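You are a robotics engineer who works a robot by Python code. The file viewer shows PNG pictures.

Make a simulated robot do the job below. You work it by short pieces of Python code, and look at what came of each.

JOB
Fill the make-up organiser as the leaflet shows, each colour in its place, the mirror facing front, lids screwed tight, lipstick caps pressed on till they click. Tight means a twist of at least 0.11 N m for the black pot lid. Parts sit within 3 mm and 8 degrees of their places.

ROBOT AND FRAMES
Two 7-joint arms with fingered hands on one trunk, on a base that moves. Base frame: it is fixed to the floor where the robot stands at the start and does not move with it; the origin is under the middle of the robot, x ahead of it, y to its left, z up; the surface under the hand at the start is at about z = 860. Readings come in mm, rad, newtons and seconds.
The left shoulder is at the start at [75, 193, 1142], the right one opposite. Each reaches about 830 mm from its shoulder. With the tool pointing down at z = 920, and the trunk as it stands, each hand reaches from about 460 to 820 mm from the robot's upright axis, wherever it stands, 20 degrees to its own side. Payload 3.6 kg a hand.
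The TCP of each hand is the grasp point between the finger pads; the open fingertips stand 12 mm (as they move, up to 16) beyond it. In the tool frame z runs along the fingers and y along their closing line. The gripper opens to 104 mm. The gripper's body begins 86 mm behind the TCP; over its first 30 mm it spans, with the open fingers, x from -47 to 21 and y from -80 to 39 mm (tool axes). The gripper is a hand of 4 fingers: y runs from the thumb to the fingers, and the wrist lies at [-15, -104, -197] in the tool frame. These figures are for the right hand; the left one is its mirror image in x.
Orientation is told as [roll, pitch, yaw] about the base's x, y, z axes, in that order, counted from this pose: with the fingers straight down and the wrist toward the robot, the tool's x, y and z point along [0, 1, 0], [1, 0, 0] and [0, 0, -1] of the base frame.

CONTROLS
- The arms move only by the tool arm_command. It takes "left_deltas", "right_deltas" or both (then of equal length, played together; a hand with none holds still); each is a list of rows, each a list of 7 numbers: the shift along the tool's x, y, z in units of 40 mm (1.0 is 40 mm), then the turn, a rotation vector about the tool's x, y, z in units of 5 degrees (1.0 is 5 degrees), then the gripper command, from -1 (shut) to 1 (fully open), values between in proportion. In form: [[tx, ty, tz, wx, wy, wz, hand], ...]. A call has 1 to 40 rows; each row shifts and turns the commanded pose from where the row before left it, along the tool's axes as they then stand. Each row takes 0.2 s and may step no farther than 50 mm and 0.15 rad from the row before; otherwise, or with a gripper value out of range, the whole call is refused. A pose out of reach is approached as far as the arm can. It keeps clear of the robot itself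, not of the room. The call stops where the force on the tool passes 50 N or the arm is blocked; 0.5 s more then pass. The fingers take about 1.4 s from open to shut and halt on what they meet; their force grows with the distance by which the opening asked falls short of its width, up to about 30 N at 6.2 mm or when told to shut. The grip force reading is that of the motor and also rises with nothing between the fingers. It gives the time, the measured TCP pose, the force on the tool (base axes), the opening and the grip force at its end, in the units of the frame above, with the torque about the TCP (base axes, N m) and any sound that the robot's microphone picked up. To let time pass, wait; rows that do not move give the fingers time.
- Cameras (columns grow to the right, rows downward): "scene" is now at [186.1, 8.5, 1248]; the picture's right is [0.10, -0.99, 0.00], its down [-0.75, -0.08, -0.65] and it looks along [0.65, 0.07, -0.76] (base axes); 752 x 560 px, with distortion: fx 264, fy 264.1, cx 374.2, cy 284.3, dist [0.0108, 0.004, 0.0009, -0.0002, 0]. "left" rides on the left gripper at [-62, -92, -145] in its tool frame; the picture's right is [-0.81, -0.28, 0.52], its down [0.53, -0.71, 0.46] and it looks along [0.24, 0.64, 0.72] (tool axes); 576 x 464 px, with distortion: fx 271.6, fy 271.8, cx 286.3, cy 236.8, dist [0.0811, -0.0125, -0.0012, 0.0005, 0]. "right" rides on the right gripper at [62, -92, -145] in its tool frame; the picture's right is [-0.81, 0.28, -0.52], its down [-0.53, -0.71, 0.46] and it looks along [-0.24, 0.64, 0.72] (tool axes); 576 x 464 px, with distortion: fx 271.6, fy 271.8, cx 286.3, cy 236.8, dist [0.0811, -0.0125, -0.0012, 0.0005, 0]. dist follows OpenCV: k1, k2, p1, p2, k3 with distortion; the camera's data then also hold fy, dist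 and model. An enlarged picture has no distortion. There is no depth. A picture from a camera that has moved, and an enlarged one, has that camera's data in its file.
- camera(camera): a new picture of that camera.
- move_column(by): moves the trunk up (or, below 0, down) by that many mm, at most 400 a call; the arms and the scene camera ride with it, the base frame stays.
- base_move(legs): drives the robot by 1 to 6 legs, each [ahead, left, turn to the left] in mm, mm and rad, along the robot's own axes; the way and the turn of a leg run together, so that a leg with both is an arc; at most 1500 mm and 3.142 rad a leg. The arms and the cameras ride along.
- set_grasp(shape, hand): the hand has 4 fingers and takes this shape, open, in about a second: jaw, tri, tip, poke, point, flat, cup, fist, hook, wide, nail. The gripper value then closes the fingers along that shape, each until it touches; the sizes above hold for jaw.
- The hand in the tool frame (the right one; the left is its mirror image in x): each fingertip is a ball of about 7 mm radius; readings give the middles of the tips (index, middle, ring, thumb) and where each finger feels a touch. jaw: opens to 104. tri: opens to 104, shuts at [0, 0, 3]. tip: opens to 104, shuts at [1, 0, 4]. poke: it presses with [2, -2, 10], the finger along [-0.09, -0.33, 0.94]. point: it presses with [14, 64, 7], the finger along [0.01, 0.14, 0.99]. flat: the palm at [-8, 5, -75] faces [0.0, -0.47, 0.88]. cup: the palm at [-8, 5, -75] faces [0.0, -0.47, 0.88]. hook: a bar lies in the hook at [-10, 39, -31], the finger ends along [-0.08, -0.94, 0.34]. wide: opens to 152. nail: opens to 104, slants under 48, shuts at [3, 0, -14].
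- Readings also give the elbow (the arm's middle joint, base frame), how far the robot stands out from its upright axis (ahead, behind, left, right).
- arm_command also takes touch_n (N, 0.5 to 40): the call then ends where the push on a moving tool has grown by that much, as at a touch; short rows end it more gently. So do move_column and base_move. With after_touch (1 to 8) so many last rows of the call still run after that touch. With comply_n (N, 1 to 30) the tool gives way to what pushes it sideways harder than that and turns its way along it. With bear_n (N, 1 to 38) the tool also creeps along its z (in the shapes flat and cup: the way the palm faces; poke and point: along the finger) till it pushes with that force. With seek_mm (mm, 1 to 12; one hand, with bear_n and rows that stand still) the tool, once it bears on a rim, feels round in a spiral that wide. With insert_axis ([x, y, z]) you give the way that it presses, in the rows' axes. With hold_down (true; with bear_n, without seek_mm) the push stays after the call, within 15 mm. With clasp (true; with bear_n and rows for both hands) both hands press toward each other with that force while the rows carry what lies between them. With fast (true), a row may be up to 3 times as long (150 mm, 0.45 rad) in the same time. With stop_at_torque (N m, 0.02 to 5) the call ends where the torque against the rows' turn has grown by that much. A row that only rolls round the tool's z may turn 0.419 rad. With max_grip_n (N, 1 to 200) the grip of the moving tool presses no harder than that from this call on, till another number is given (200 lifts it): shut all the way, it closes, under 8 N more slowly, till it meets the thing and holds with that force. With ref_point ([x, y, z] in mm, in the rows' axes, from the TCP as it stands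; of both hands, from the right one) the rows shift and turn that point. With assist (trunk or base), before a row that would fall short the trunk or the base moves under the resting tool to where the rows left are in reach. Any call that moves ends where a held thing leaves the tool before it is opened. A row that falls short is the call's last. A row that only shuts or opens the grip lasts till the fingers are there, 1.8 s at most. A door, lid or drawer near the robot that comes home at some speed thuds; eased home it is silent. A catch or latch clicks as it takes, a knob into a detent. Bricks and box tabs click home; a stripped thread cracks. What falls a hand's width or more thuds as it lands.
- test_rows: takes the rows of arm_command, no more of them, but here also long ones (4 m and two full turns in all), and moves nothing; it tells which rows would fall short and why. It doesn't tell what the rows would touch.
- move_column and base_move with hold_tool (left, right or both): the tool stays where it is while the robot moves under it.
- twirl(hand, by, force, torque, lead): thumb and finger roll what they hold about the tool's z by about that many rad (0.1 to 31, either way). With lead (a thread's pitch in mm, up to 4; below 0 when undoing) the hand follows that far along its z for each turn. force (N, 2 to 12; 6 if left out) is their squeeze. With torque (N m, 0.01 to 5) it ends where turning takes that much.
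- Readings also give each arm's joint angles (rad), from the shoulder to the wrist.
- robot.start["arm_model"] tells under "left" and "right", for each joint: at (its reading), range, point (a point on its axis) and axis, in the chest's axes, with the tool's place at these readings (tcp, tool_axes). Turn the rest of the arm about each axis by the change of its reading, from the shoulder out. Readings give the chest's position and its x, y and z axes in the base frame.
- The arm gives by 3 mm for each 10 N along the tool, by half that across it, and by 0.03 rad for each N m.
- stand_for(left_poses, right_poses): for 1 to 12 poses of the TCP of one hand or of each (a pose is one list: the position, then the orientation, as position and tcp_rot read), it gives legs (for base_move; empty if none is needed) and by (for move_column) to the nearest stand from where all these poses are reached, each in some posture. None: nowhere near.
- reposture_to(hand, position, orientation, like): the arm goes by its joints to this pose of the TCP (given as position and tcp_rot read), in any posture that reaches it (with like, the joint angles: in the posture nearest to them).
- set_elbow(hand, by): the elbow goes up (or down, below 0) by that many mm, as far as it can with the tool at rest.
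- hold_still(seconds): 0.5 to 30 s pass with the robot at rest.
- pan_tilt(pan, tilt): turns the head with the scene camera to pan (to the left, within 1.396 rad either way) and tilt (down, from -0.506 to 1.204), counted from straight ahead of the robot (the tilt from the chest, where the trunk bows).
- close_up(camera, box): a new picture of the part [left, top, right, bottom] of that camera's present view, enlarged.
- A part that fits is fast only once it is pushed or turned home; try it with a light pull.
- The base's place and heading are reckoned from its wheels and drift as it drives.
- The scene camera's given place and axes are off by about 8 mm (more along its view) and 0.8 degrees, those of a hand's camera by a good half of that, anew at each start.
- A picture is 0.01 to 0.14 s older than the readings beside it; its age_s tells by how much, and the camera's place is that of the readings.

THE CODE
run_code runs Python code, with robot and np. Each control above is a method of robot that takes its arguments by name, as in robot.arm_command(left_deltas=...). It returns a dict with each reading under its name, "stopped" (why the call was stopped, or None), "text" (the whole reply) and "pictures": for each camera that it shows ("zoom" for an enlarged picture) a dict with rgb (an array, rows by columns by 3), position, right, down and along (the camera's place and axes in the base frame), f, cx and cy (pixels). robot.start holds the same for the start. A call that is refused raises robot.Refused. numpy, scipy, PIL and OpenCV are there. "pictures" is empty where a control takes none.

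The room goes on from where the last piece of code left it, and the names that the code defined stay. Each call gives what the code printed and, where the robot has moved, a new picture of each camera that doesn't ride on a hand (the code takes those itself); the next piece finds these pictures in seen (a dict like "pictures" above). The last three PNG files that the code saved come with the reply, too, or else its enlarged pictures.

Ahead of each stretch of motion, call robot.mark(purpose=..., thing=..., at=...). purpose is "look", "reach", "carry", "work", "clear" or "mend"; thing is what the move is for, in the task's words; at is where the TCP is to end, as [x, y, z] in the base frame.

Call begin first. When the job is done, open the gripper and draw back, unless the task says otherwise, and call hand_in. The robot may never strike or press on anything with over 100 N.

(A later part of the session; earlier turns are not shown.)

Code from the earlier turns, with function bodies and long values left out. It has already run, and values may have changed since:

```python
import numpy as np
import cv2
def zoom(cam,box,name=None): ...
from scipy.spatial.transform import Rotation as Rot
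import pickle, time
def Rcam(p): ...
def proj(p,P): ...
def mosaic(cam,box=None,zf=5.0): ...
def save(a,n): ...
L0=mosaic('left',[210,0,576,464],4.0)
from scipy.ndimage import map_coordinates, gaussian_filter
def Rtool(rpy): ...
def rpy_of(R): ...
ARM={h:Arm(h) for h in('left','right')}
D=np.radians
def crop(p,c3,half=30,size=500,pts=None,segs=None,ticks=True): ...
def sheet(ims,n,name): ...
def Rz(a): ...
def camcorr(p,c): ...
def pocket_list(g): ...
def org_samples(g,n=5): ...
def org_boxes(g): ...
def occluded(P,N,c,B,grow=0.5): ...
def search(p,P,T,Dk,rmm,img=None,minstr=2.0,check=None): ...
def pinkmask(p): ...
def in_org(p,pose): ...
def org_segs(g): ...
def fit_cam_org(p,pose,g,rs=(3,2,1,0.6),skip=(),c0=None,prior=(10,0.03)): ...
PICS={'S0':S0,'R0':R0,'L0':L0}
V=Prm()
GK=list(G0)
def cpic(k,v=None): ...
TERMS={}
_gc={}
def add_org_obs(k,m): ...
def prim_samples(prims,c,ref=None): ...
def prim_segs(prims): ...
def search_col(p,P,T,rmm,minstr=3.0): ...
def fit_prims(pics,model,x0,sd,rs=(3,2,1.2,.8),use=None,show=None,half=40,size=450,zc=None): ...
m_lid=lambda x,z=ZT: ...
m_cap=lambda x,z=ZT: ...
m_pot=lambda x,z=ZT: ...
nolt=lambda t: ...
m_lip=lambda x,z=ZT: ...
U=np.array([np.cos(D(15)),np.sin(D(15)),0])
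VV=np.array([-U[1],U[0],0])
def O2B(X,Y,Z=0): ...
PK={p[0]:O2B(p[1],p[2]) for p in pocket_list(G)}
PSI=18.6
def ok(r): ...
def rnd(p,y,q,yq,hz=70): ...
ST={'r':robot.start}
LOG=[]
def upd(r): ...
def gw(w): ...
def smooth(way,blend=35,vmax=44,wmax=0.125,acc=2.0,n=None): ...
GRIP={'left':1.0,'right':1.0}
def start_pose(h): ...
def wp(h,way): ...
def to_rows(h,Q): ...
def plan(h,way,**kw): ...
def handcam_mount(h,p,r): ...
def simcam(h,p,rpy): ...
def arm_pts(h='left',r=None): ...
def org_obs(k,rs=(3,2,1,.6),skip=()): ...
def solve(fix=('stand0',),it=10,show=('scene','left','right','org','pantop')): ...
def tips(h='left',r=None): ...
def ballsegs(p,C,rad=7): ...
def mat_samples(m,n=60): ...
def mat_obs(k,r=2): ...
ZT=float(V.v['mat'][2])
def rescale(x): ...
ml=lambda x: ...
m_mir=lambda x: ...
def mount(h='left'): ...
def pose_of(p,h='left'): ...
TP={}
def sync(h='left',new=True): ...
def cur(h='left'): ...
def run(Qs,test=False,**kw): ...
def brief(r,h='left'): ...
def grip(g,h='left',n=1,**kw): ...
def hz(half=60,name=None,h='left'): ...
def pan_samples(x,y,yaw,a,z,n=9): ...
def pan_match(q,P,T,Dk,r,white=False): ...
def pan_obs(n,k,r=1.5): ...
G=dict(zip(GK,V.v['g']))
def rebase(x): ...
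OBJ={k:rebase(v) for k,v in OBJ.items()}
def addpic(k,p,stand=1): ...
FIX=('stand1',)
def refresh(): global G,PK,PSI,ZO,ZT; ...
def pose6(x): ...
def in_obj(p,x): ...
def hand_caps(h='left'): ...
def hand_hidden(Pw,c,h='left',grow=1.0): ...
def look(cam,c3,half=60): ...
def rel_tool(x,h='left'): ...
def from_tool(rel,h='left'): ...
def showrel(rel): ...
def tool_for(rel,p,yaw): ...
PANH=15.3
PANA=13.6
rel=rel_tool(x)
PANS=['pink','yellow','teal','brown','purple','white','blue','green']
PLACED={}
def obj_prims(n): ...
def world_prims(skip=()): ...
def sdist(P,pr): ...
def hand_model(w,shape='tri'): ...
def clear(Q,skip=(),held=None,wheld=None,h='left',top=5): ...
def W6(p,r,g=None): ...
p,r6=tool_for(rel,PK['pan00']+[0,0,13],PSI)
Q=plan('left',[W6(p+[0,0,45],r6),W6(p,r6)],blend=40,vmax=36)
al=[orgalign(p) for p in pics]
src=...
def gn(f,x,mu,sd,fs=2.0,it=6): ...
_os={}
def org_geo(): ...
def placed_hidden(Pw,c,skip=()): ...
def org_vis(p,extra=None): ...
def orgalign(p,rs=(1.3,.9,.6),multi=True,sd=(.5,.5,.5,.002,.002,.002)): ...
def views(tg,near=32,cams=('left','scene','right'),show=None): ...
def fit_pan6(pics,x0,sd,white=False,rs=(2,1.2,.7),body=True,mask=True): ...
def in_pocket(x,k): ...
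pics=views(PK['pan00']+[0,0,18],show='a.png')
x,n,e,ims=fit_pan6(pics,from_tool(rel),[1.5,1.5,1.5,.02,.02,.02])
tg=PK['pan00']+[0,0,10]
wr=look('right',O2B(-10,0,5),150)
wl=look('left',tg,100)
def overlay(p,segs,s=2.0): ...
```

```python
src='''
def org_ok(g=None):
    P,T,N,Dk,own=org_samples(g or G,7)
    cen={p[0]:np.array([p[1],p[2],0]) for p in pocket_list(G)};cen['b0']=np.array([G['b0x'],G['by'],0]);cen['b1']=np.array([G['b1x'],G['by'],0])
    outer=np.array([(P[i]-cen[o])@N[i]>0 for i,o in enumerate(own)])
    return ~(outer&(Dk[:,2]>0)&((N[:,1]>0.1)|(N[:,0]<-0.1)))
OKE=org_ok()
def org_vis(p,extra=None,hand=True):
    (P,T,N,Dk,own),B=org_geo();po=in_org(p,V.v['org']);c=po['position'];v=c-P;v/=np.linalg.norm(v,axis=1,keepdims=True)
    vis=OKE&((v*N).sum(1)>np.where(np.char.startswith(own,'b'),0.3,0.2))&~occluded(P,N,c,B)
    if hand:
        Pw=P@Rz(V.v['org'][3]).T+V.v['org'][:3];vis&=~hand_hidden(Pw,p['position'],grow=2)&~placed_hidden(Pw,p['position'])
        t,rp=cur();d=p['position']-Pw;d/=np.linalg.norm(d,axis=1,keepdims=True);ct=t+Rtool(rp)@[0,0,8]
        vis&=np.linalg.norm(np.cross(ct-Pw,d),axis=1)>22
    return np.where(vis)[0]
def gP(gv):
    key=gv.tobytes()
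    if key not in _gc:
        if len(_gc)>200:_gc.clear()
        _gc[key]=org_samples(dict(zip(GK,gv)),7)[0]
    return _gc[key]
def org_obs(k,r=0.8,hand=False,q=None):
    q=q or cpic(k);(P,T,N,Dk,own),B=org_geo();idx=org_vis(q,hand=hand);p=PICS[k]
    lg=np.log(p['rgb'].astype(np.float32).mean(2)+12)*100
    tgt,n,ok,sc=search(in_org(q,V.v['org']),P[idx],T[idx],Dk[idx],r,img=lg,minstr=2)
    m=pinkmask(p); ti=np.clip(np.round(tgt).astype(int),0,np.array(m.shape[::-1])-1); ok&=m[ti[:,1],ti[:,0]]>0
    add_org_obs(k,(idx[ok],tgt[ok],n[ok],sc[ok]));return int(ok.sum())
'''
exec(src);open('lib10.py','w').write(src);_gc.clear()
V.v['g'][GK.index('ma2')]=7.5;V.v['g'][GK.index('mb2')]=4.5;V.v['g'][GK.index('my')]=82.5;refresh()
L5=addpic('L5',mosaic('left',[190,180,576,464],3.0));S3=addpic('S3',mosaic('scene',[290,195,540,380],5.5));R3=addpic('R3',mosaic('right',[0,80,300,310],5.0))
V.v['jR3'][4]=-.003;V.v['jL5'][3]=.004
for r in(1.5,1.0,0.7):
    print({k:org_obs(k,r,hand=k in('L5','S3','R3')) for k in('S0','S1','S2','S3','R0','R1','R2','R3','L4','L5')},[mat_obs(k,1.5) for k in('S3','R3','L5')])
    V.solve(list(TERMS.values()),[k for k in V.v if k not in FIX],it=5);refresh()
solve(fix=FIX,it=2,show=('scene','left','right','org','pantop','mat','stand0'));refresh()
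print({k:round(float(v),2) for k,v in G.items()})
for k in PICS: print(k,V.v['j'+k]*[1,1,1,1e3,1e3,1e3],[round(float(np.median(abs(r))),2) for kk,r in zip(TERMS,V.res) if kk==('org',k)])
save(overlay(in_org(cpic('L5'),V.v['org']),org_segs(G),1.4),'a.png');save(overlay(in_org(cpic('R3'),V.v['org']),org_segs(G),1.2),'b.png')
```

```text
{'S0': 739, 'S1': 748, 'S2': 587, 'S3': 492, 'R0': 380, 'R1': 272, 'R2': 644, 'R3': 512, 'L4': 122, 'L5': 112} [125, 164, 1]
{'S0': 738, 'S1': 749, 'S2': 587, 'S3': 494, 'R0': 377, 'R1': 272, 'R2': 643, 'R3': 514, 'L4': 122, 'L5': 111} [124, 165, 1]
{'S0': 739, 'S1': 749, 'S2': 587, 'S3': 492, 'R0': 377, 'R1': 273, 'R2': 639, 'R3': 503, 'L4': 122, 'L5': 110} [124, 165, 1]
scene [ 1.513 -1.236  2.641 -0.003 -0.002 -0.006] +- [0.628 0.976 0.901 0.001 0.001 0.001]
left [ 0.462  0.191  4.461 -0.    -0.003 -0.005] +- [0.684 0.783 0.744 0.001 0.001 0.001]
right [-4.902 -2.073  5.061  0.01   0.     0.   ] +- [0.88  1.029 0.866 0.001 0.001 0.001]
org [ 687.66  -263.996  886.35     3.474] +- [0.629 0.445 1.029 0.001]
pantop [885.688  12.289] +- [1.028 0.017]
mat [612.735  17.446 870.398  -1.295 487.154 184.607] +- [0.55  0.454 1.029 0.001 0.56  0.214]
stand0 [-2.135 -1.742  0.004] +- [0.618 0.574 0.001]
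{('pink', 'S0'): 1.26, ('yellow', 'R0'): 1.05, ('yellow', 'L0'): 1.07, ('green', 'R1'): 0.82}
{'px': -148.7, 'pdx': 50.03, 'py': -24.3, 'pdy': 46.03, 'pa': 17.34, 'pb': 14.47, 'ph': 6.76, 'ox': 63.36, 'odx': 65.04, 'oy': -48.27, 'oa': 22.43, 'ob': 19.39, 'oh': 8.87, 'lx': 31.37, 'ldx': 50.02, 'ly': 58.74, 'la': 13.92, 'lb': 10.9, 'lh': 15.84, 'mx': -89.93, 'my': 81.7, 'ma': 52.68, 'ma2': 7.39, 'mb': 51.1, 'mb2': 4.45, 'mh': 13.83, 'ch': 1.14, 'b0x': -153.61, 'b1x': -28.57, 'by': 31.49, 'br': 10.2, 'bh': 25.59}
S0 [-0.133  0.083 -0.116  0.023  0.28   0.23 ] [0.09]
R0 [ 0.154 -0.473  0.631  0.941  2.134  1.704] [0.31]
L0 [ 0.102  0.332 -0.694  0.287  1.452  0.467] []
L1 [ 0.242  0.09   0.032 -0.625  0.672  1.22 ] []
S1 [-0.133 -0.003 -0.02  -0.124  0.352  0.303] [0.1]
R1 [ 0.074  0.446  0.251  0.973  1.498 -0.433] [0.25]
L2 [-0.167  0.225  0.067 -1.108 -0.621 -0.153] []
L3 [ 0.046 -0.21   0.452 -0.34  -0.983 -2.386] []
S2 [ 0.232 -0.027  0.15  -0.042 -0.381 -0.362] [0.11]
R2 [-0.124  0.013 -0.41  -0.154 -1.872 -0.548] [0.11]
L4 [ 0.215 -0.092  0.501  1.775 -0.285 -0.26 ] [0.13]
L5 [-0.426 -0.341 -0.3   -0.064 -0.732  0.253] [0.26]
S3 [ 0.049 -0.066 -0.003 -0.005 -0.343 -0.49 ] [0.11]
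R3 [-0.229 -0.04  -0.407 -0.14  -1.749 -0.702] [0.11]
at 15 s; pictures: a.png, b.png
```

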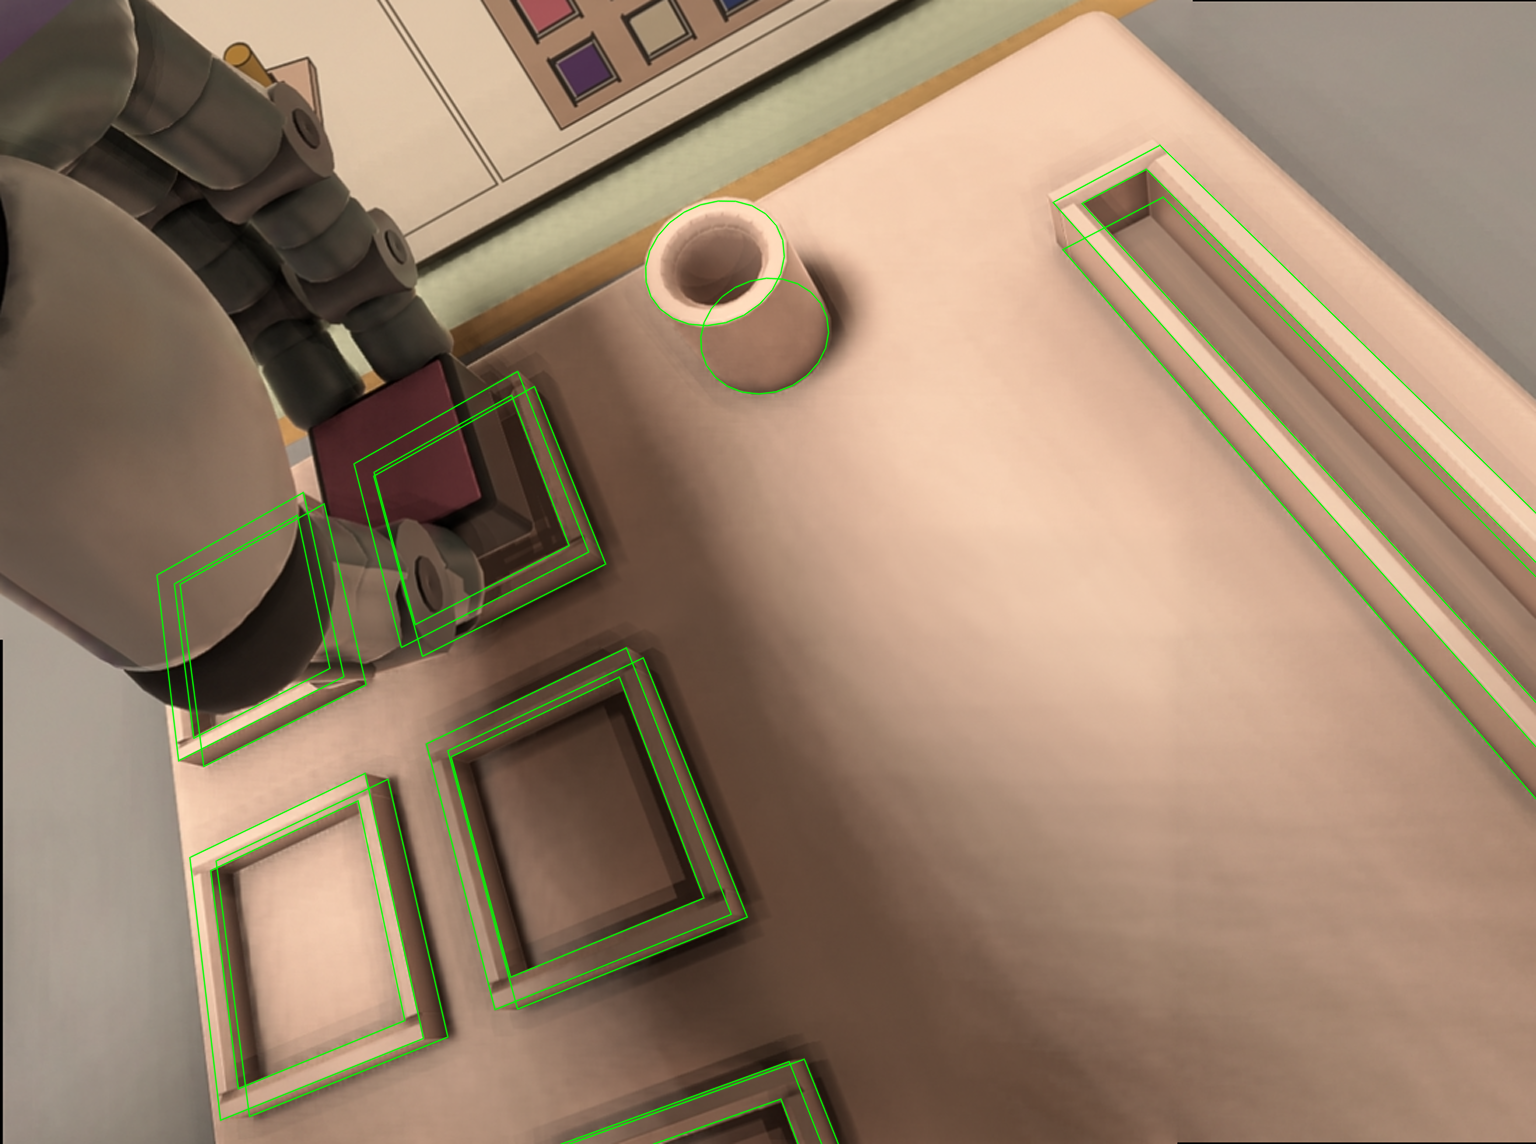

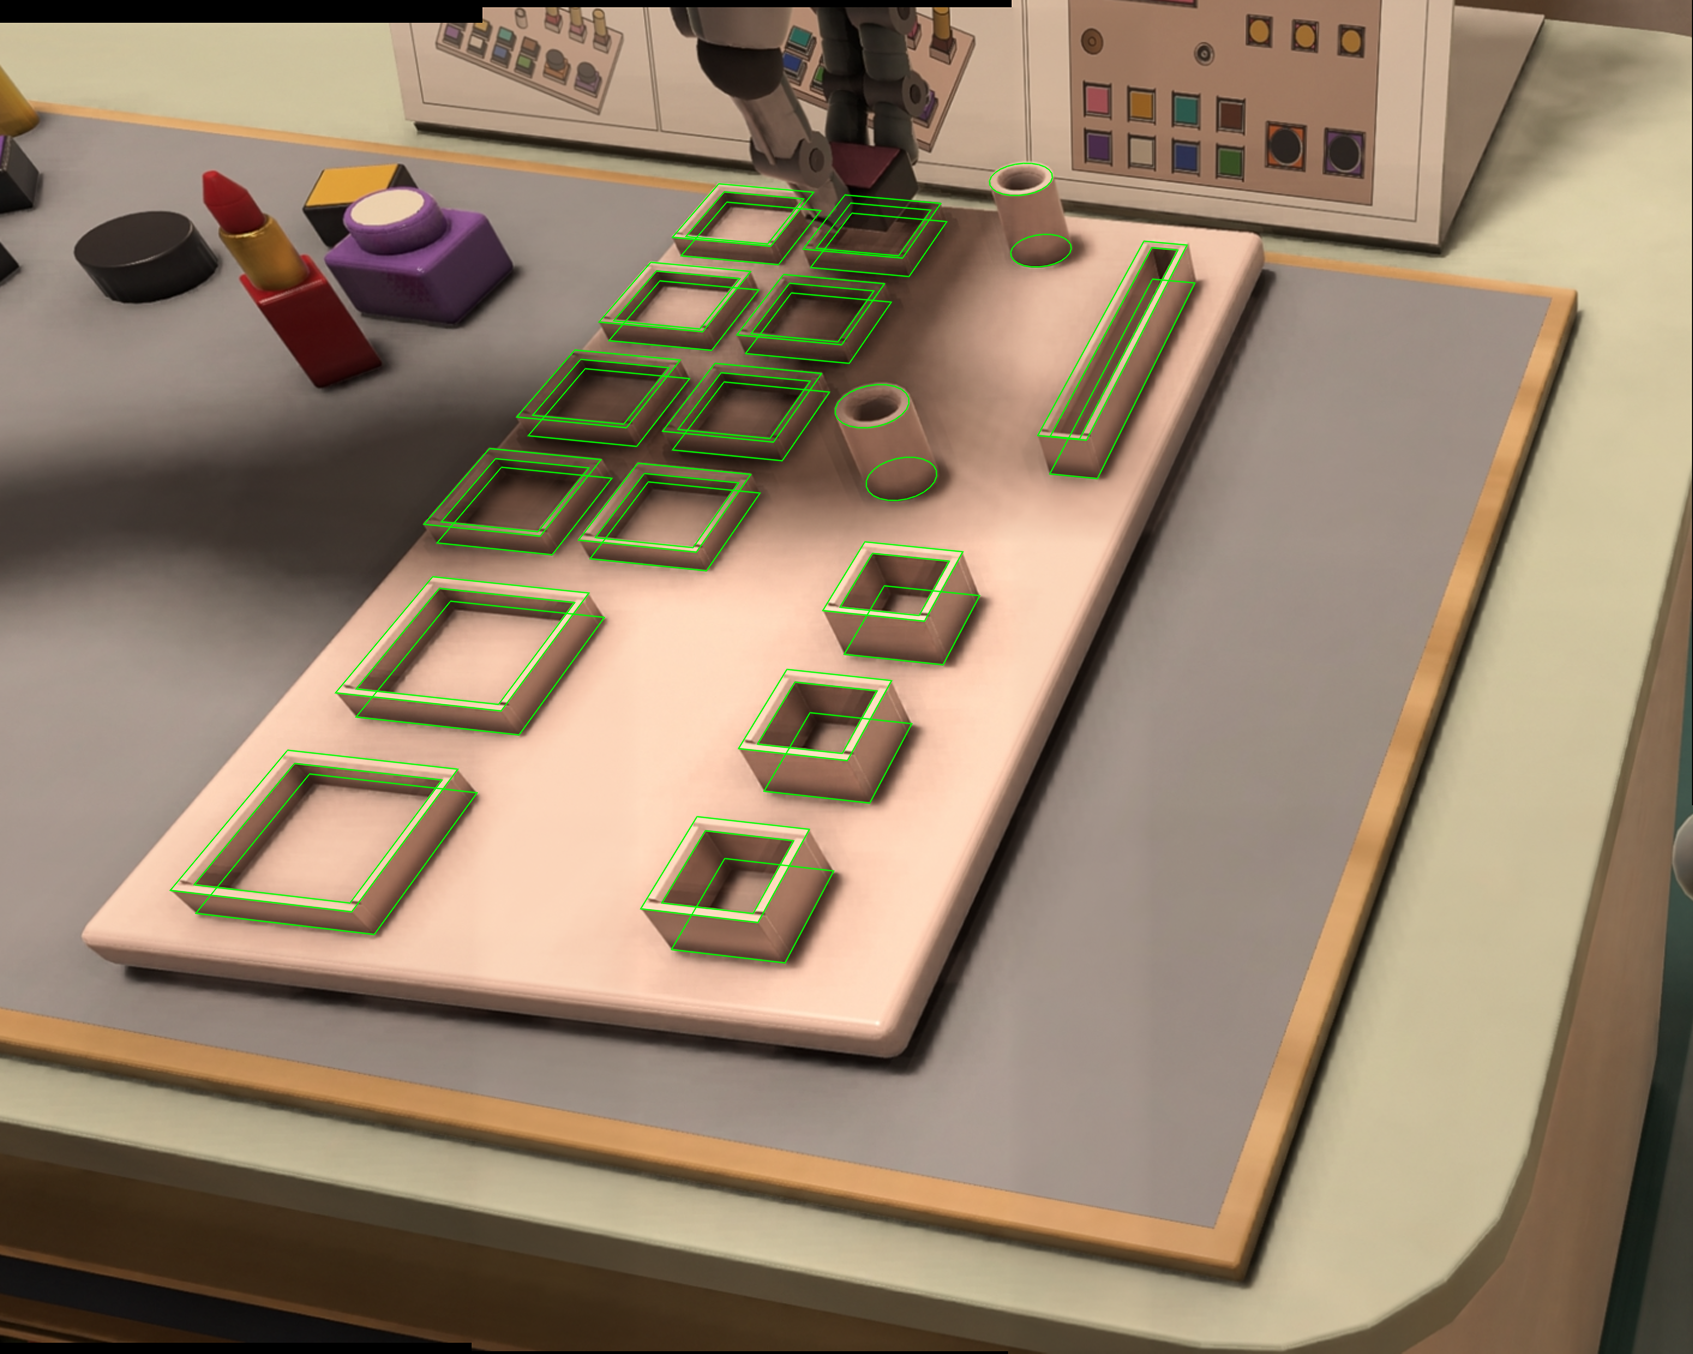

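```python
src='''
JREF={'scene':'jS3','right':'jR3'}
def look(cam,c3,half=60):
    b=robot.camera(camera=cam)['pictures'][cam];cc=V.v[cam]+(V.v[JREF[cam]] if cam in JREF else 0);q=camcorr(b,cc);uv=proj(q,c3)[0];d=(np.array(c3)-q['position'])@Rcam(q)[:,2]
    H,W=b['rgb'].shape[:2]
    if d<30 or not(0<uv[0]<W and 0<uv[1]<H): return None
    hh=max(half*b['f']/d,H/12);hw=hh*W/H;hh=min(hh,H/2);hw=min(hw,W/2)
    u=np.clip(uv[0],hw,W-hw);v=np.clip(uv[1],hh,H-hh)
    z=zoom(cam,[u-hw,v-hh,u+hw,v+hh]);z=camcorr(z,cc);z['cam']=cam;return z
def views(tg,near=32,cams=('left','scene','right'),show=None,multi=False):
    out=[];ims=[]
    for cam in cams:
        if cam=='left':
            wide=camcorr(mosaic('left',[190,150,576,464],2.5),V.v['left'])
        else: wide=look(cam,O2B(-10,0,5)*.6+np.array(tg)*.4,125)
        q,c,n,e,m=orgalign(wide,rs=(1.0,.7,.5),multi=multi,sd=(.5,.5,.5,.002,.002,.002) if cam=='left' else (.3,.3,.3,.0006,.0006,.0006));print('  ',cam,(c*[1,1,1,1e3,1e3,1e3]).round(1),n,e)
        z=look(cam,tg,near)
        if z is None: continue
        z=camcorr(z,c);z['wide']=q;z['m']=m;out.append(z)
        im=overlay(in_org(q,V.v['org']),org_segs(G),1.0)
        ims.append(cv2.resize(im,(750,560),interpolation=cv2.INTER_AREA))
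    if show: sheet(ims,3,show)
    return out
'''
exec(src);open('lib11.py','w').write(src)
x,n,e,ims=fit_pan6([cpic(k) for k in('L5','S3','R3')],from_tool(rel),[1.5,1.5,1.5,.02,.02,.02]);print(x,n,e);showrel(rel_tool(x));in_pocket(x,'pan00');sheet(ims,3,'b.png')
pics=views(PK['pan00']+[0,0,18],show='a.png')
x,n,e,ims=fit_pan6(pics,from_tool(rel),[1.5,1.5,1.5,.02,.02,.02]);print(x,n,e);showrel(rel_tool(x));in_pocket(x,'pan00');sheet(ims,3,'c.png')
```

```text
[ 820.657 -191.546  899.202    0.019   -0.006    0.314] [44, 15, 39] 0.107
in hand: at [ 1.96 -0.52 15.  ] turned [ 1.85  0.64 -2.09]
against pan00 : X,Y,Z [-0.66 -0.75 12.85] tilt [ 1.1  -0.36] yaw -1.09
   left [-0.4 -0.3 -0.3  0.1 -0.5  0.4] 112 0.044
   scene [ 0.1 -0.   0.1 -0.1 -0.1  0.1] 445 0.029
   right [ 0.  -0.1  0.  -0.1 -0.   0. ] 475 0.046
[ 820.665 -191.576  899.21     0.018   -0.006    0.312] [44, 13, 39] 0.114
in hand: at [ 1.93 -0.52 14.99] turned [ 1.8   0.67 -2.2 ]
against pan00 : X,Y,Z [-0.66 -0.72 12.86] tilt [ 1.05 -0.34] yaw -1.19
at 15 s; pictures: b.png, c.png
```

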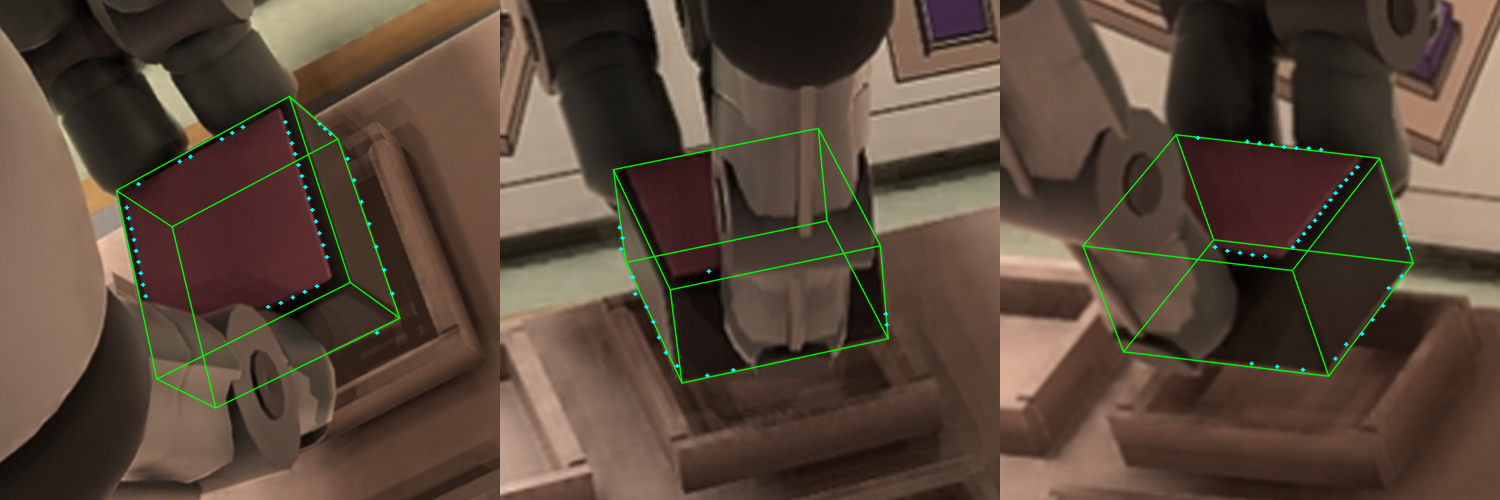

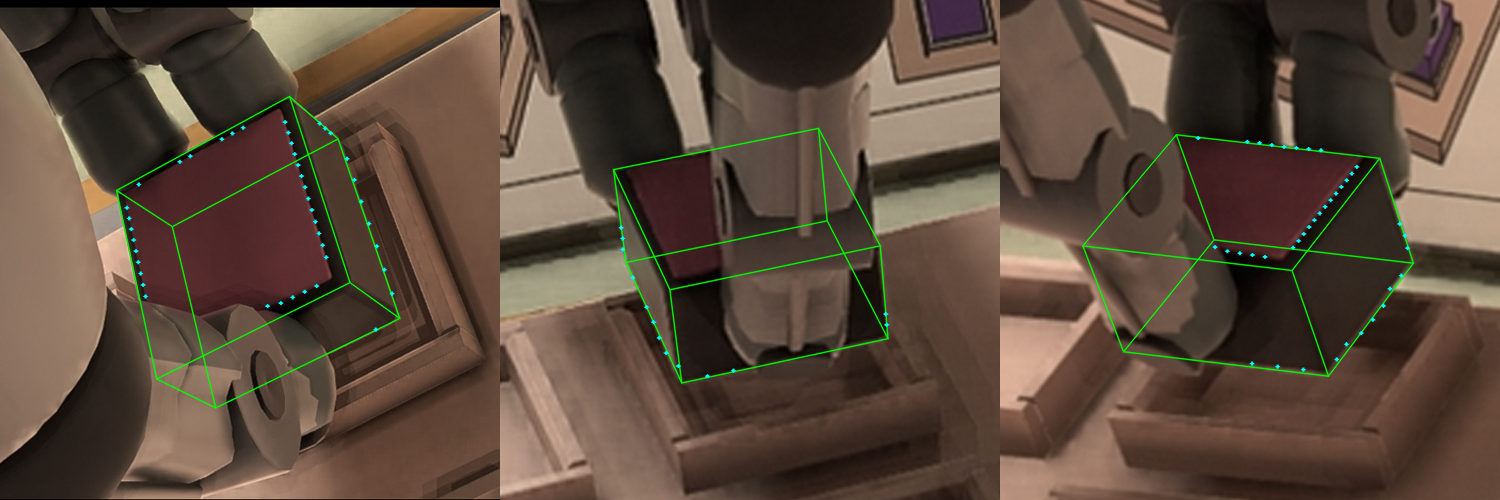

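```python
def insert(x,k,z1,z2,yaw,touch=3,steps=4,**kw):
    rel=rel_tool(x);pa,ra=tool_for(rel,PK[k]+[0,0,z1],yaw);s=start_pose('left')
    ra[2]+=2*np.pi*np.round((s[5]-ra[2])/2/np.pi)
    Q=[np.r_[pa-[0,0,(z1-z2)*t],ra,s[6]] for t in np.linspace(0,1,steps)]
    r=run({'left':np.array(Q)},touch_n=touch,**kw);x2=from_tool(rel);in_pocket(x2,k);return r,x2
robot.mark(purpose='carry',thing='pink eyeshadow pan',at=[*map(float,PK['pan00']+[0,0,17])])
r,x=insert(x,'pan00',9.5,1.5,PSI)
pics=views(PK['pan00']+[0,0,10])
x,n,e,ims=fit_pan6(pics,x,[1.5,1.5,1.5,.02,.02,.02],body=False);print(n,e);showrel(rel_tool(x));in_pocket(x,'pan00');sheet(ims,3,'c.png')
```

```text
t 16.1 stop: stopped in row 4 (left hand): the force on the tool changed by as much as was asked; the commanded pose now lies on the row's line, as far along as the tool got | left F [-0.9, 1.0, 0.4] T [0.04, 0.02, 0.01] w 22.8 gf 10.4 tips [[-9.0, 16.9, 3.8], [8.9, 18.0, 3.3], [24.6, -4.6, -65.8], [-0.1, -21.8, 3.2]]
    {'left_touch': [[-8.8, 12.2, 3.6], [9.1, 12.4, 2.5], None, [0.9, -15.7, 3.0]], 'stopped in row 4 (left hand)': "the force on the tool changed by as much as was asked; the commanded pose now lies on the row's line, as far along as the tool got"}
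    true [ 822.7 -193.5  905.8] [-2.03 -0.4  21.12] off the aim by [1.6 0.2 2.9] [-0.2   0.2  -0.15] rows 4 elbow [545.7, 19.9, 1046.5] q [1.709, 0.442, -1.086, 1.435, 0.536, -1.634, 1.307]
against pan00 : X,Y,Z [-1.51  0.37  4.36] tilt [-0.21  0.2 ] yaw -0.15
   left [-0.6 -0.2 -1.  -0.7 -0.6  0.8] 106 0.041
   scene [ 0.1 -0.   0.1 -0.1  0.   0.1] 442 0.027
   right [ 0.  -0.  -0.  -0.2 -0.   0. ] 465 0.045
[40, 5, 31] 0.061
in hand: at [ 1.53 -1.33 14.24] turned [ 2.21 -0.06 -2.02]
against pan00 : X,Y,Z [-0.72  0.77  5.12] tilt [ 0.2  -0.53] yaw 0.05
at 16 s; pictures: scene, c.png
```

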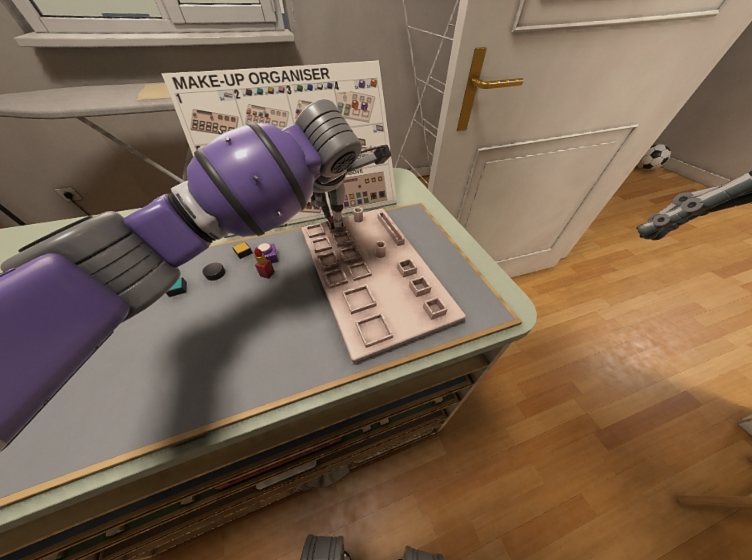

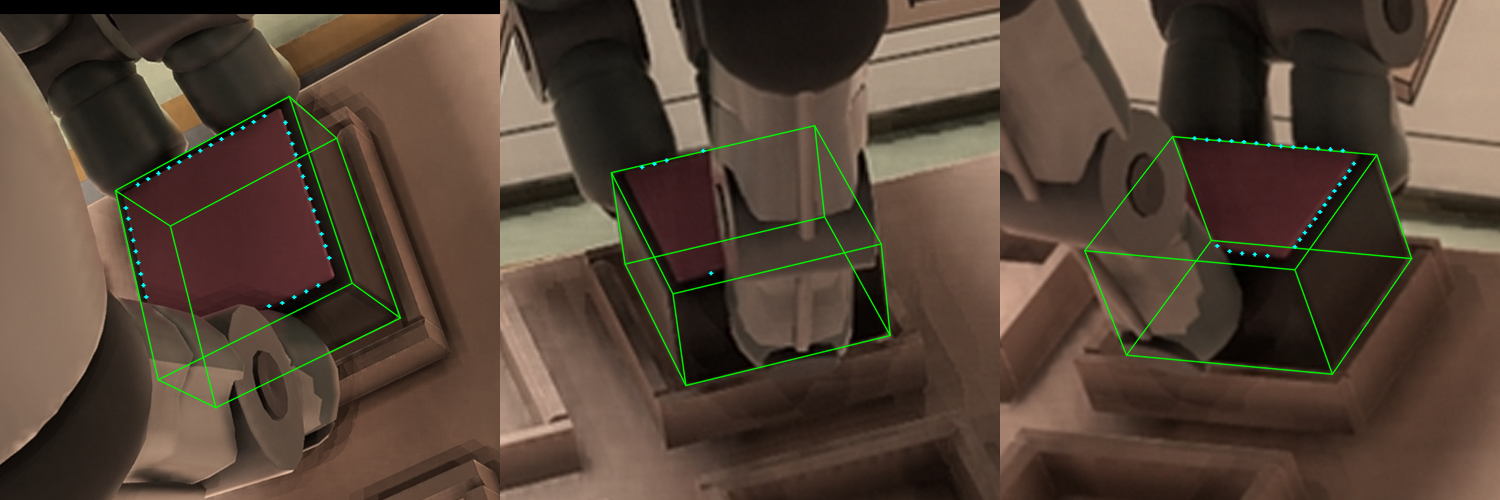

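```python
for k in('L1','L2','L3','L4','L5'): print(k,pose_of(PICS[k])[0],np.degrees(rpy_of(pose_of(PICS[k])[1])),PICS[k].get('rd',{}).get('left_position'))
print(TP['left']);sync('left',new=False);print(TP['left'],mount('left'))
for Qs,kw,r in LOG: print(Qs['left'][-1,:3],r['left_position'],arm_pts('left',r)[1],r['chest position'])
```

```text
L1 [585.573 471.883 960.859] [ 0.11  -0.005 79.647] None
L2 [579.629 458.17  886.565] [ 0.22   0.004 79.571] [579.0, 458.4, 886.8]
L3 [ 585.939  248.193 1029.222] [-0.211 -0.445 32.253] [587.2, 249.1, 1027.3]
L4 [ 769.02   -76.148 1028.664] [-0.26  -0.318 22.679] [770.0, -76.7, 1028.6]
L5 [ 821.453 -193.133  914.269] [-0.782 -0.968 20.065] [821.9, -192.8, 914.6]
(array([ 822.72 , -193.484,  905.767]), array([-0.035, -0.007,  0.369]))
(array([ 822.72 , -193.484,  905.767]), array([-0.035, -0.007,  0.369])) (array([ -61.925,  -91.583, -144.668]), array([[-0.811,  0.532,  0.244],
       [-0.275, -0.714,  0.644],
       [ 0.517,  0.455,  0.725]]))
[585.7 471.2 960. ] [584.2, 470.8, 960.0] [584.806 471.875 959.812] [57.4, -0.1, 1150.1]
[578.6 460.5 887. ] [579.0, 458.4, 886.8] [579.229 459.065 886.019] [58.4, 1.2, 1152.4]
[578.9 460.3 886.8] [578.0, 460.1, 886.3] [579.518 460.59  886.553] [58.4, 1.2, 1152.4]
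[ 590.  250. 1030.] [587.2, 249.1, 1027.3] [ 587.954  250.042 1029.342] [58.5, 1.3, 1152.1]
[ 823.224 -192.197  913.947] [821.9, -192.8, 914.6] [ 822.36  -193.165  915.29 ] [206.4, -231.3, 1151.9]
[ 821.141 -193.695  902.902] [822.1, -193.9, 906.3] [ 822.237 -193.495  906.342] [206.1, -231.2, 1151.9]
at 16 s; pictures: none, as the robot has not moved
```

```python
def cmd_pose(h='left',n=8):
    """the commanded position, from test_rows' fingertip forecasts"""
    t,rp=cur(h);Rt=Rtool(rp);tp=np.array(ST['r'][h+'_fingertips']);out=[]
    for i in range(n):
        d=np.array([(i+.5)/n,((3*i)%n+.5)/n,((5*i)%n+.5)/n]);dl=Rt.T@d/40
        r=robot.test_rows(**{h+'_deltas':[[*map(float,dl),0,0,0,float(GRIP[h])]]});k=[k for k in r if 'fingertips' in k][0]
        out.append(np.array(r[k])-d-tp@Rt.T)
    return np.mean(out,0)
t0=time.time();c=cmd_pose();print(c,c.mean(0),cur()[0],time.time()-t0,pose_of(L0)[0])
```

```text
[[ 822.424 -193.208  906.362]
 [ 823.225 -192.683  906.739]
 [ 823.659 -192.288  905.646]
 [ 823.862 -192.453  906.72 ]] [ 823.292 -192.658  906.367] [ 822.72  -193.484  905.767] 0.543994665145874 [ 458.102  269.466 1071.448]
at 16 s; pictures: scene
```

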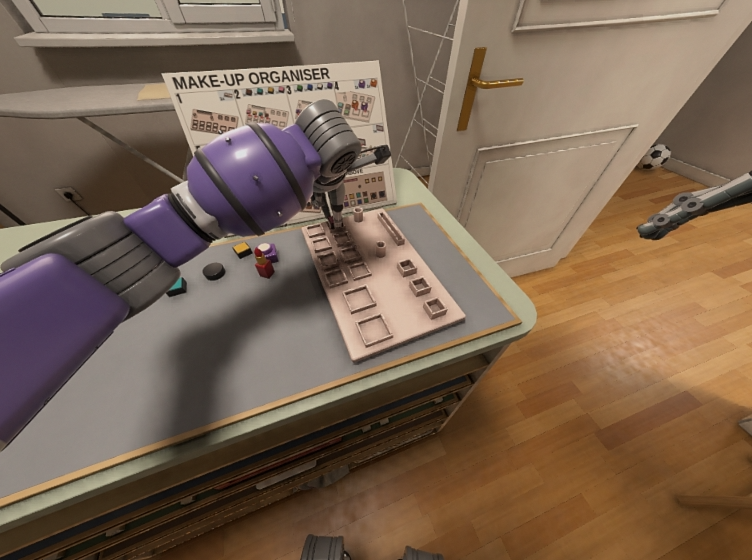

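```python
r,x=insert(x,'pan00',4.5,1.0,PSI,touch=3,steps=3)
pics=views(PK['pan00']+[0,0,10])
x,n,e,ims=fit_pan6(pics,x,[1.5,1.5,1.5,.02,.02,.02],body=False);print(n,e);showrel(rel_tool(x));in_pocket(x,'pan00');sheet(ims,3,'c.png')
print(cur()[0]-cmd_pose().mean(0))
```

```text
t 17.4 stop: stopped in row 3 (left hand): the force on the tool changed by as much as was asked; the commanded pose now lies on the row's line, as far along as the tool got | left F [-1.9, -0.2, 0.4] T [-0.03, -0.01, -0.01] w 22.8 gf 10.3 tips [[-9.0, 16.9, 3.8], [8.9, 18.0, 3.3], [24.6, -4.6, -65.8], [-0.1, -21.8, 3.2]]
    {'left_touch': [[-8.8, 12.4, 4.3], [9.1, 11.4, 3.1], None, [-0.6, -15.9, 2.9]], 'stopped in row 3 (left hand)': "the force on the tool changed by as much as was asked; the commanded pose now lies on the row's line, as far along as the tool got"}
    true [ 821.4 -192.5  906.2] [-2.21  0.14 21.03] off the aim by [-0.5  0.4  4.6] [ 0.   -0.   -0.04] rows 3 elbow [546.9, 17.6, 1044.7] q [1.705, 0.445, -1.079, 1.435, 0.543, -1.632, 1.304]
against pan00 : X,Y,Z [ 0.37 -0.52  5.6 ] tilt [ 0. -0.] yaw -0.04
   left [-0.  -0.2  0.4  0.1 -0.7 -1. ] 103 0.034
   scene [ 0.1 -0.   0.1 -0.1 -0.   0.1] 437 0.025
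   right [ 0.  -0.  -0.  -0.2 -0.   0. ] 452 0.045
[35, 2, 25] 0.094
in hand: at [ 0.97 -0.56 15.64] turned [ 1.7   0.16 -1.82]
against pan00 : X,Y,Z [-0.42  0.07  4.22] tilt [-0.51  0.23] yaw 0.14
[-0.982 -0.502  0.8  ]
at 17 s; pictures: scene, c.png
```

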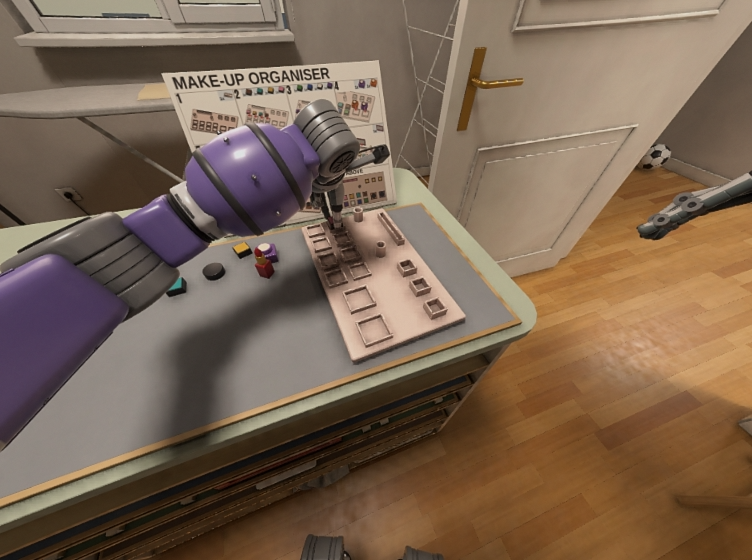

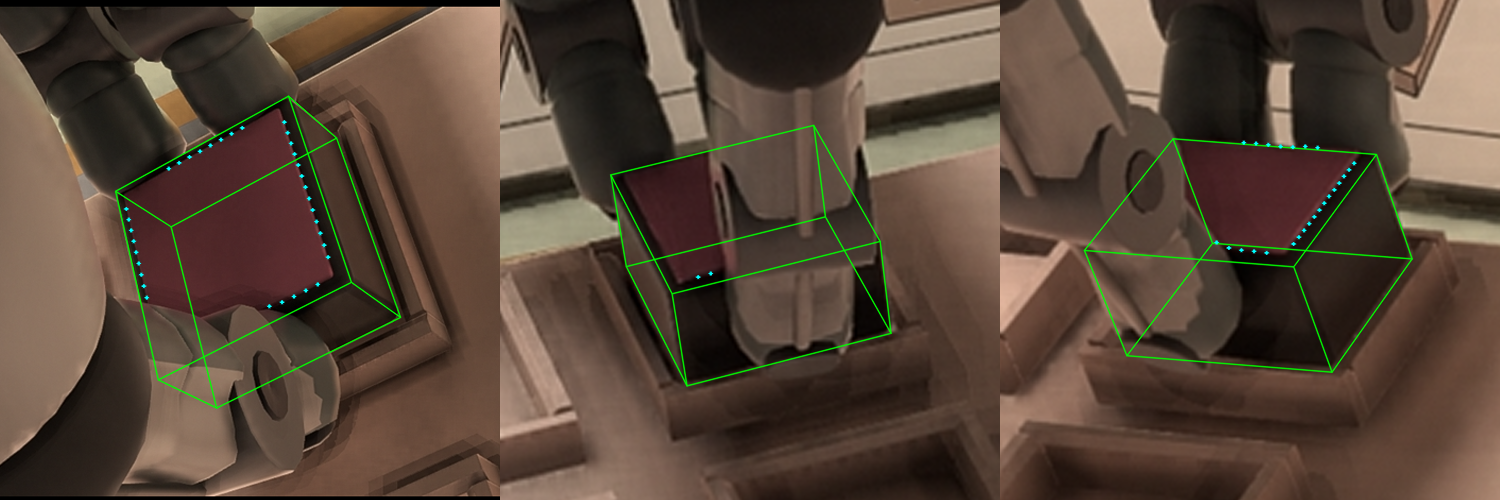

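```python
s=start_pose('left');Q=np.tile(s,(4,1));d=Rz(V.v['org'][3])@[0.6,0,0]
Q[0,:3]+=d+[0,0,-1.2];Q[1:,:3]+=d+[0,0,-2.8]
rel=rel_tool(x);r=run({'left':Q});x=from_tool(rel)
pics=views(PK['pan00']+[0,0,10])
x,n,e,ims=fit_pan6(pics,x,[1.5,1.5,1.5,.02,.02,.02],body=False);print(n,e);showrel(rel_tool(x));in_pocket(x,'pan00');sheet(ims,3,'c.png')
print(cur()[0]-cmd_pose().mean(0))
```

```text
t 18.2 stop: None | left F [0.4, -0.7, 0.5] T [-0.01, 0.01, -0.04] w 22.8 gf 10.0 tips [[-9.0, 16.9, 3.8], [8.9, 18.0, 3.3], [24.6, -4.6, -65.8], [-0.1, -21.8, 3.2]]
    {'left_mean force': [-0.02, -0.51, 1.09], 'left_touch': [[-8.8, 12.4, 3.3], [10.6, 12.2, 5.3], None, [0.5, -15.9, 2.8]], 'right_mean force': [0.29, 0.08, -0.05]}
    true [ 821.8 -193.2  903. ] [-2.24  0.06 21.02] off the aim by [ 1.  -0.5 -0.4] [-0.04 -0.08 -0.01] rows 4 elbow [544.2, 19.8, 1040.9] q [1.7, 0.447, -1.08, 1.436, 0.539, -1.627, 1.307]
   left [ 0.1 -0.1  0.2  0.3  0.5 -1.3] 37 0.053
   scene [ 0.1 -0.   0.2 -0.1  0.   0.1] 436 0.028
   right [ 0.  -0.1 -0.1 -0.2  0.   0.1] 457 0.044
[39, 4, 33] 0.124
in hand: at [-0.32 -1.78 14.66] turned [-0.8   0.6  -2.53]
against pan00 : X,Y,Z [0.53 2.13 2.06] tilt [-3.05  0.56] yaw -0.59
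[ 0.035 -1.002  0.357]
at 18 s; pictures: scene, c.png
```

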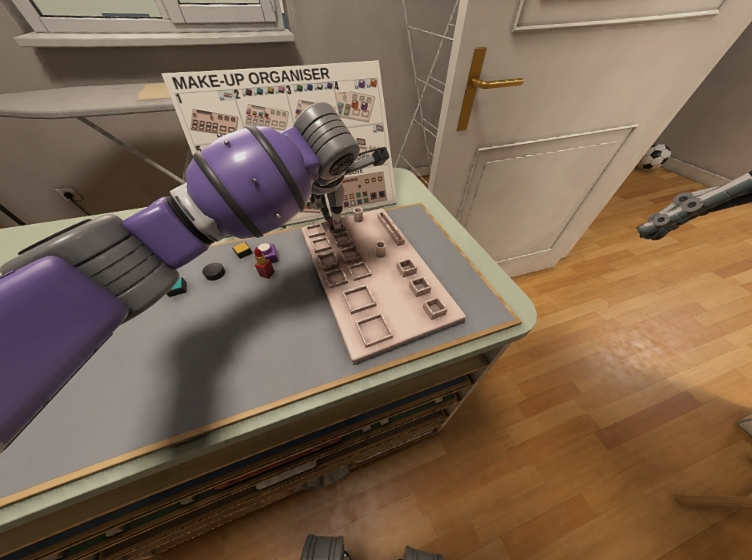

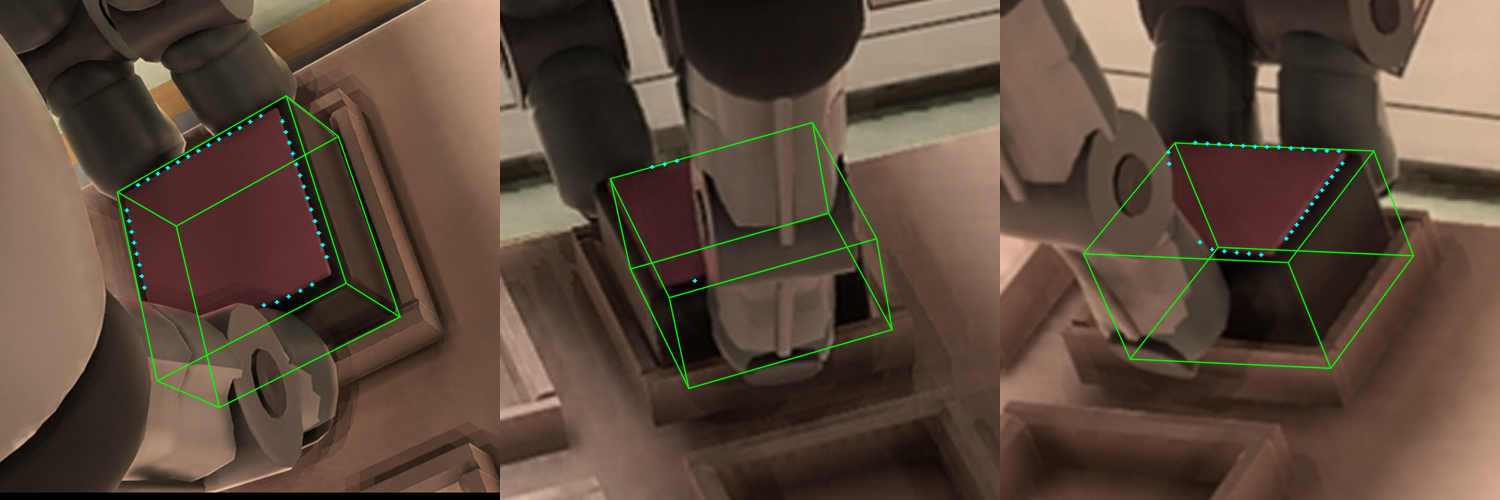

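```python
src='''
def usecmd(h='left'):
    """plan the next long move from the commanded position, so that its lag does not add up"""
    sync(h,new=False);t,rp=TP[h];c=cmd_pose(h).mean(0);TP[h]=(c,rp);return (t-c).round(1)
def leave(w,up,way,first=None,**kw):
    """open to w in place, rise straight by up, then flow through the waypoints"""
    s=start_pose('left');o=s.copy();o[6]=gw(w);u=o.copy();u[2]+=up
    W=wp('left',way);W=[o,u]+[np.r_[x[:6],x[6]] for x in W[1:]]
    return np.vstack([o,smooth(W,**kw)])
def dry(Q,skip=(),held=None,wheld=None,top=6):
    print(len(Q),'rows',run({'left':Q},test=True),clear(Q,skip=skip,held=held,wheld=wheld,top=top))
def refit(n,keys,x0=None,rs=(2,1.2,.8),show=None):
    m={'lid':m_lid,'cap':m_cap,'pot':m_pot,'lip':m_lip}[n[:3]];x0=list(OBJ[n]) if x0 is None else x0
    x,e,ims=fit_prims([cpic(k) if isinstance(k,str) else k for k in keys],m,x0,[3,3,.1][:len(x0)],rs=rs,use=nolt if n[:3]=='lip' else None,half=45)
    print(n,x,np.degrees(x[2:]),round(e,3));OBJ[n]=list(x);return ims
m_lid=lambda x:[('c',x[0],x[1],17.85,ZT+.3,ZT+13.5)]
m_cap=lambda x:[('c',x[0],x[1],11.0,ZT+.2,ZT+40.6)]
m_pot=lambda x:[('b',x[0],x[1],x[2],18.0,18.0,ZT,ZT+21.8),('c',x[0],x[1],13.8,ZT+21.8,ZT+29.5)]
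m_lip=lambda x:[('b',x[0],x[1],x[2],10.1,10.1,ZT+.3,ZT+32),('c',x[0],x[1],7.95,ZT+32,ZT+50),('c',x[0],x[1],6.1,ZT+50,ZT+58)]
'''
exec(src);open('lib12.py','w').write(src)
ims=[]
for n,ks in(('lidA',['S1','S2','R0','L0','L4']),('lidB',['S1','S2','L0','R1']),('capA',['S1','S2','L0','R1']),('capB',['S1','S2','L0','R1']),('capC',['S0','R1']),('potP',['S1','L0','R0','R2','L4']),('lipR',['S1','S2','L0','R0','R2']),('potO',['S0']),('lipP',['S0','L0']),('lipB',['S0'])):
    ims+=refit(n,ks)[:1]
sheet(ims,5,'a.png')
for n in PANS: print(n,V.v[n][:2],np.degrees(V.v[n][2]).round(1))
PLACED['pink']=[*PK['pan00'][:2],D(PSI),ZO]
print(usecmd())
y=V.v['yellow'];yw=np.degrees(y[2])-90;ZG=V.v['pantop'][0]+0.3
Q=leave(34,75,[(y[0],y[1],975,yw,gw(42)),(y[0],y[1],ZG,yw,gw(42))],blend=45)
print(Q[:,[0,1,2,5]].round(1).tolist());dry(Q,skip=['pink','yellow','pan00'])
```

```text
lidA [706.301  36.928] [] 0.072
lidB [691.49  274.182] [] 0.026
capA [745.406 179.697] [] 0.007
capB [607.955 211.841] [] 0.06
capC [525.031 380.302] [] 0.078
potP [743.735 -55.993   0.297] [17.037] 0.202
lipR [699.133 -62.977  -0.388] [-22.218] 0.199
potO [417.945 342.158  -0.326] [-18.661] 0.23
lipP [382.056 207.172   0.049] [2.797] 0.223
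lipB [346.8   378.922  -0.804] [-46.043] 0.161
pink [574.485 458.531] -10.2
yellow [763.499  -1.808] 37.0
teal [669.697  91.3  ] 19.4
brown [504.562 247.61 ] 15.4
purple [710.646 134.021] -37.8
white [456.822 459.629] 14.2
blue [683.288 200.682] -30.5
green [449.283 249.401] -37.0
[ 0.  -1.   0.4]
[[821.8, -192.2, 902.7, 0.4], [821.8, -192.2, 913.4, 0.4], [821.5, -191.1, 945.5, 0.4], [816.5, -174.8, 971.4, 0.2], [811.0, -156.8, 976.7, 0.1], [805.5, -138.9, 976.9, 0.0], [800.0, -121.0, 976.7, -0.1], [794.5, -103.0, 976.4, -0.2], [789.0, -85.1, 976.2, -0.4], [783.5, -67.1, 975.9, -0.5], [778.0, -49.2, 975.7, -0.6], [772.5, -31.2, 974.0, -0.7], [767.0, -13.3, 964.6, -0.8], [763.5, -1.8, 928.9, -0.9], [763.5, -1.8, 896.7, -0.9], [763.5, -1.8, 886.0, -0.9]]
16 rows ok [('pan01', (4.7, 1, 'hand')), ('mat', (5.1, 16, 'hand')), ('plate', (5.5, 1, 'hand')), ('potP', (10.6, 16, 'hand')), ('pan10', (13.3, 1, 'hand')), ('lidA', (14.4, 16, 'hand'))]
at 18 s; pictures: scene
```

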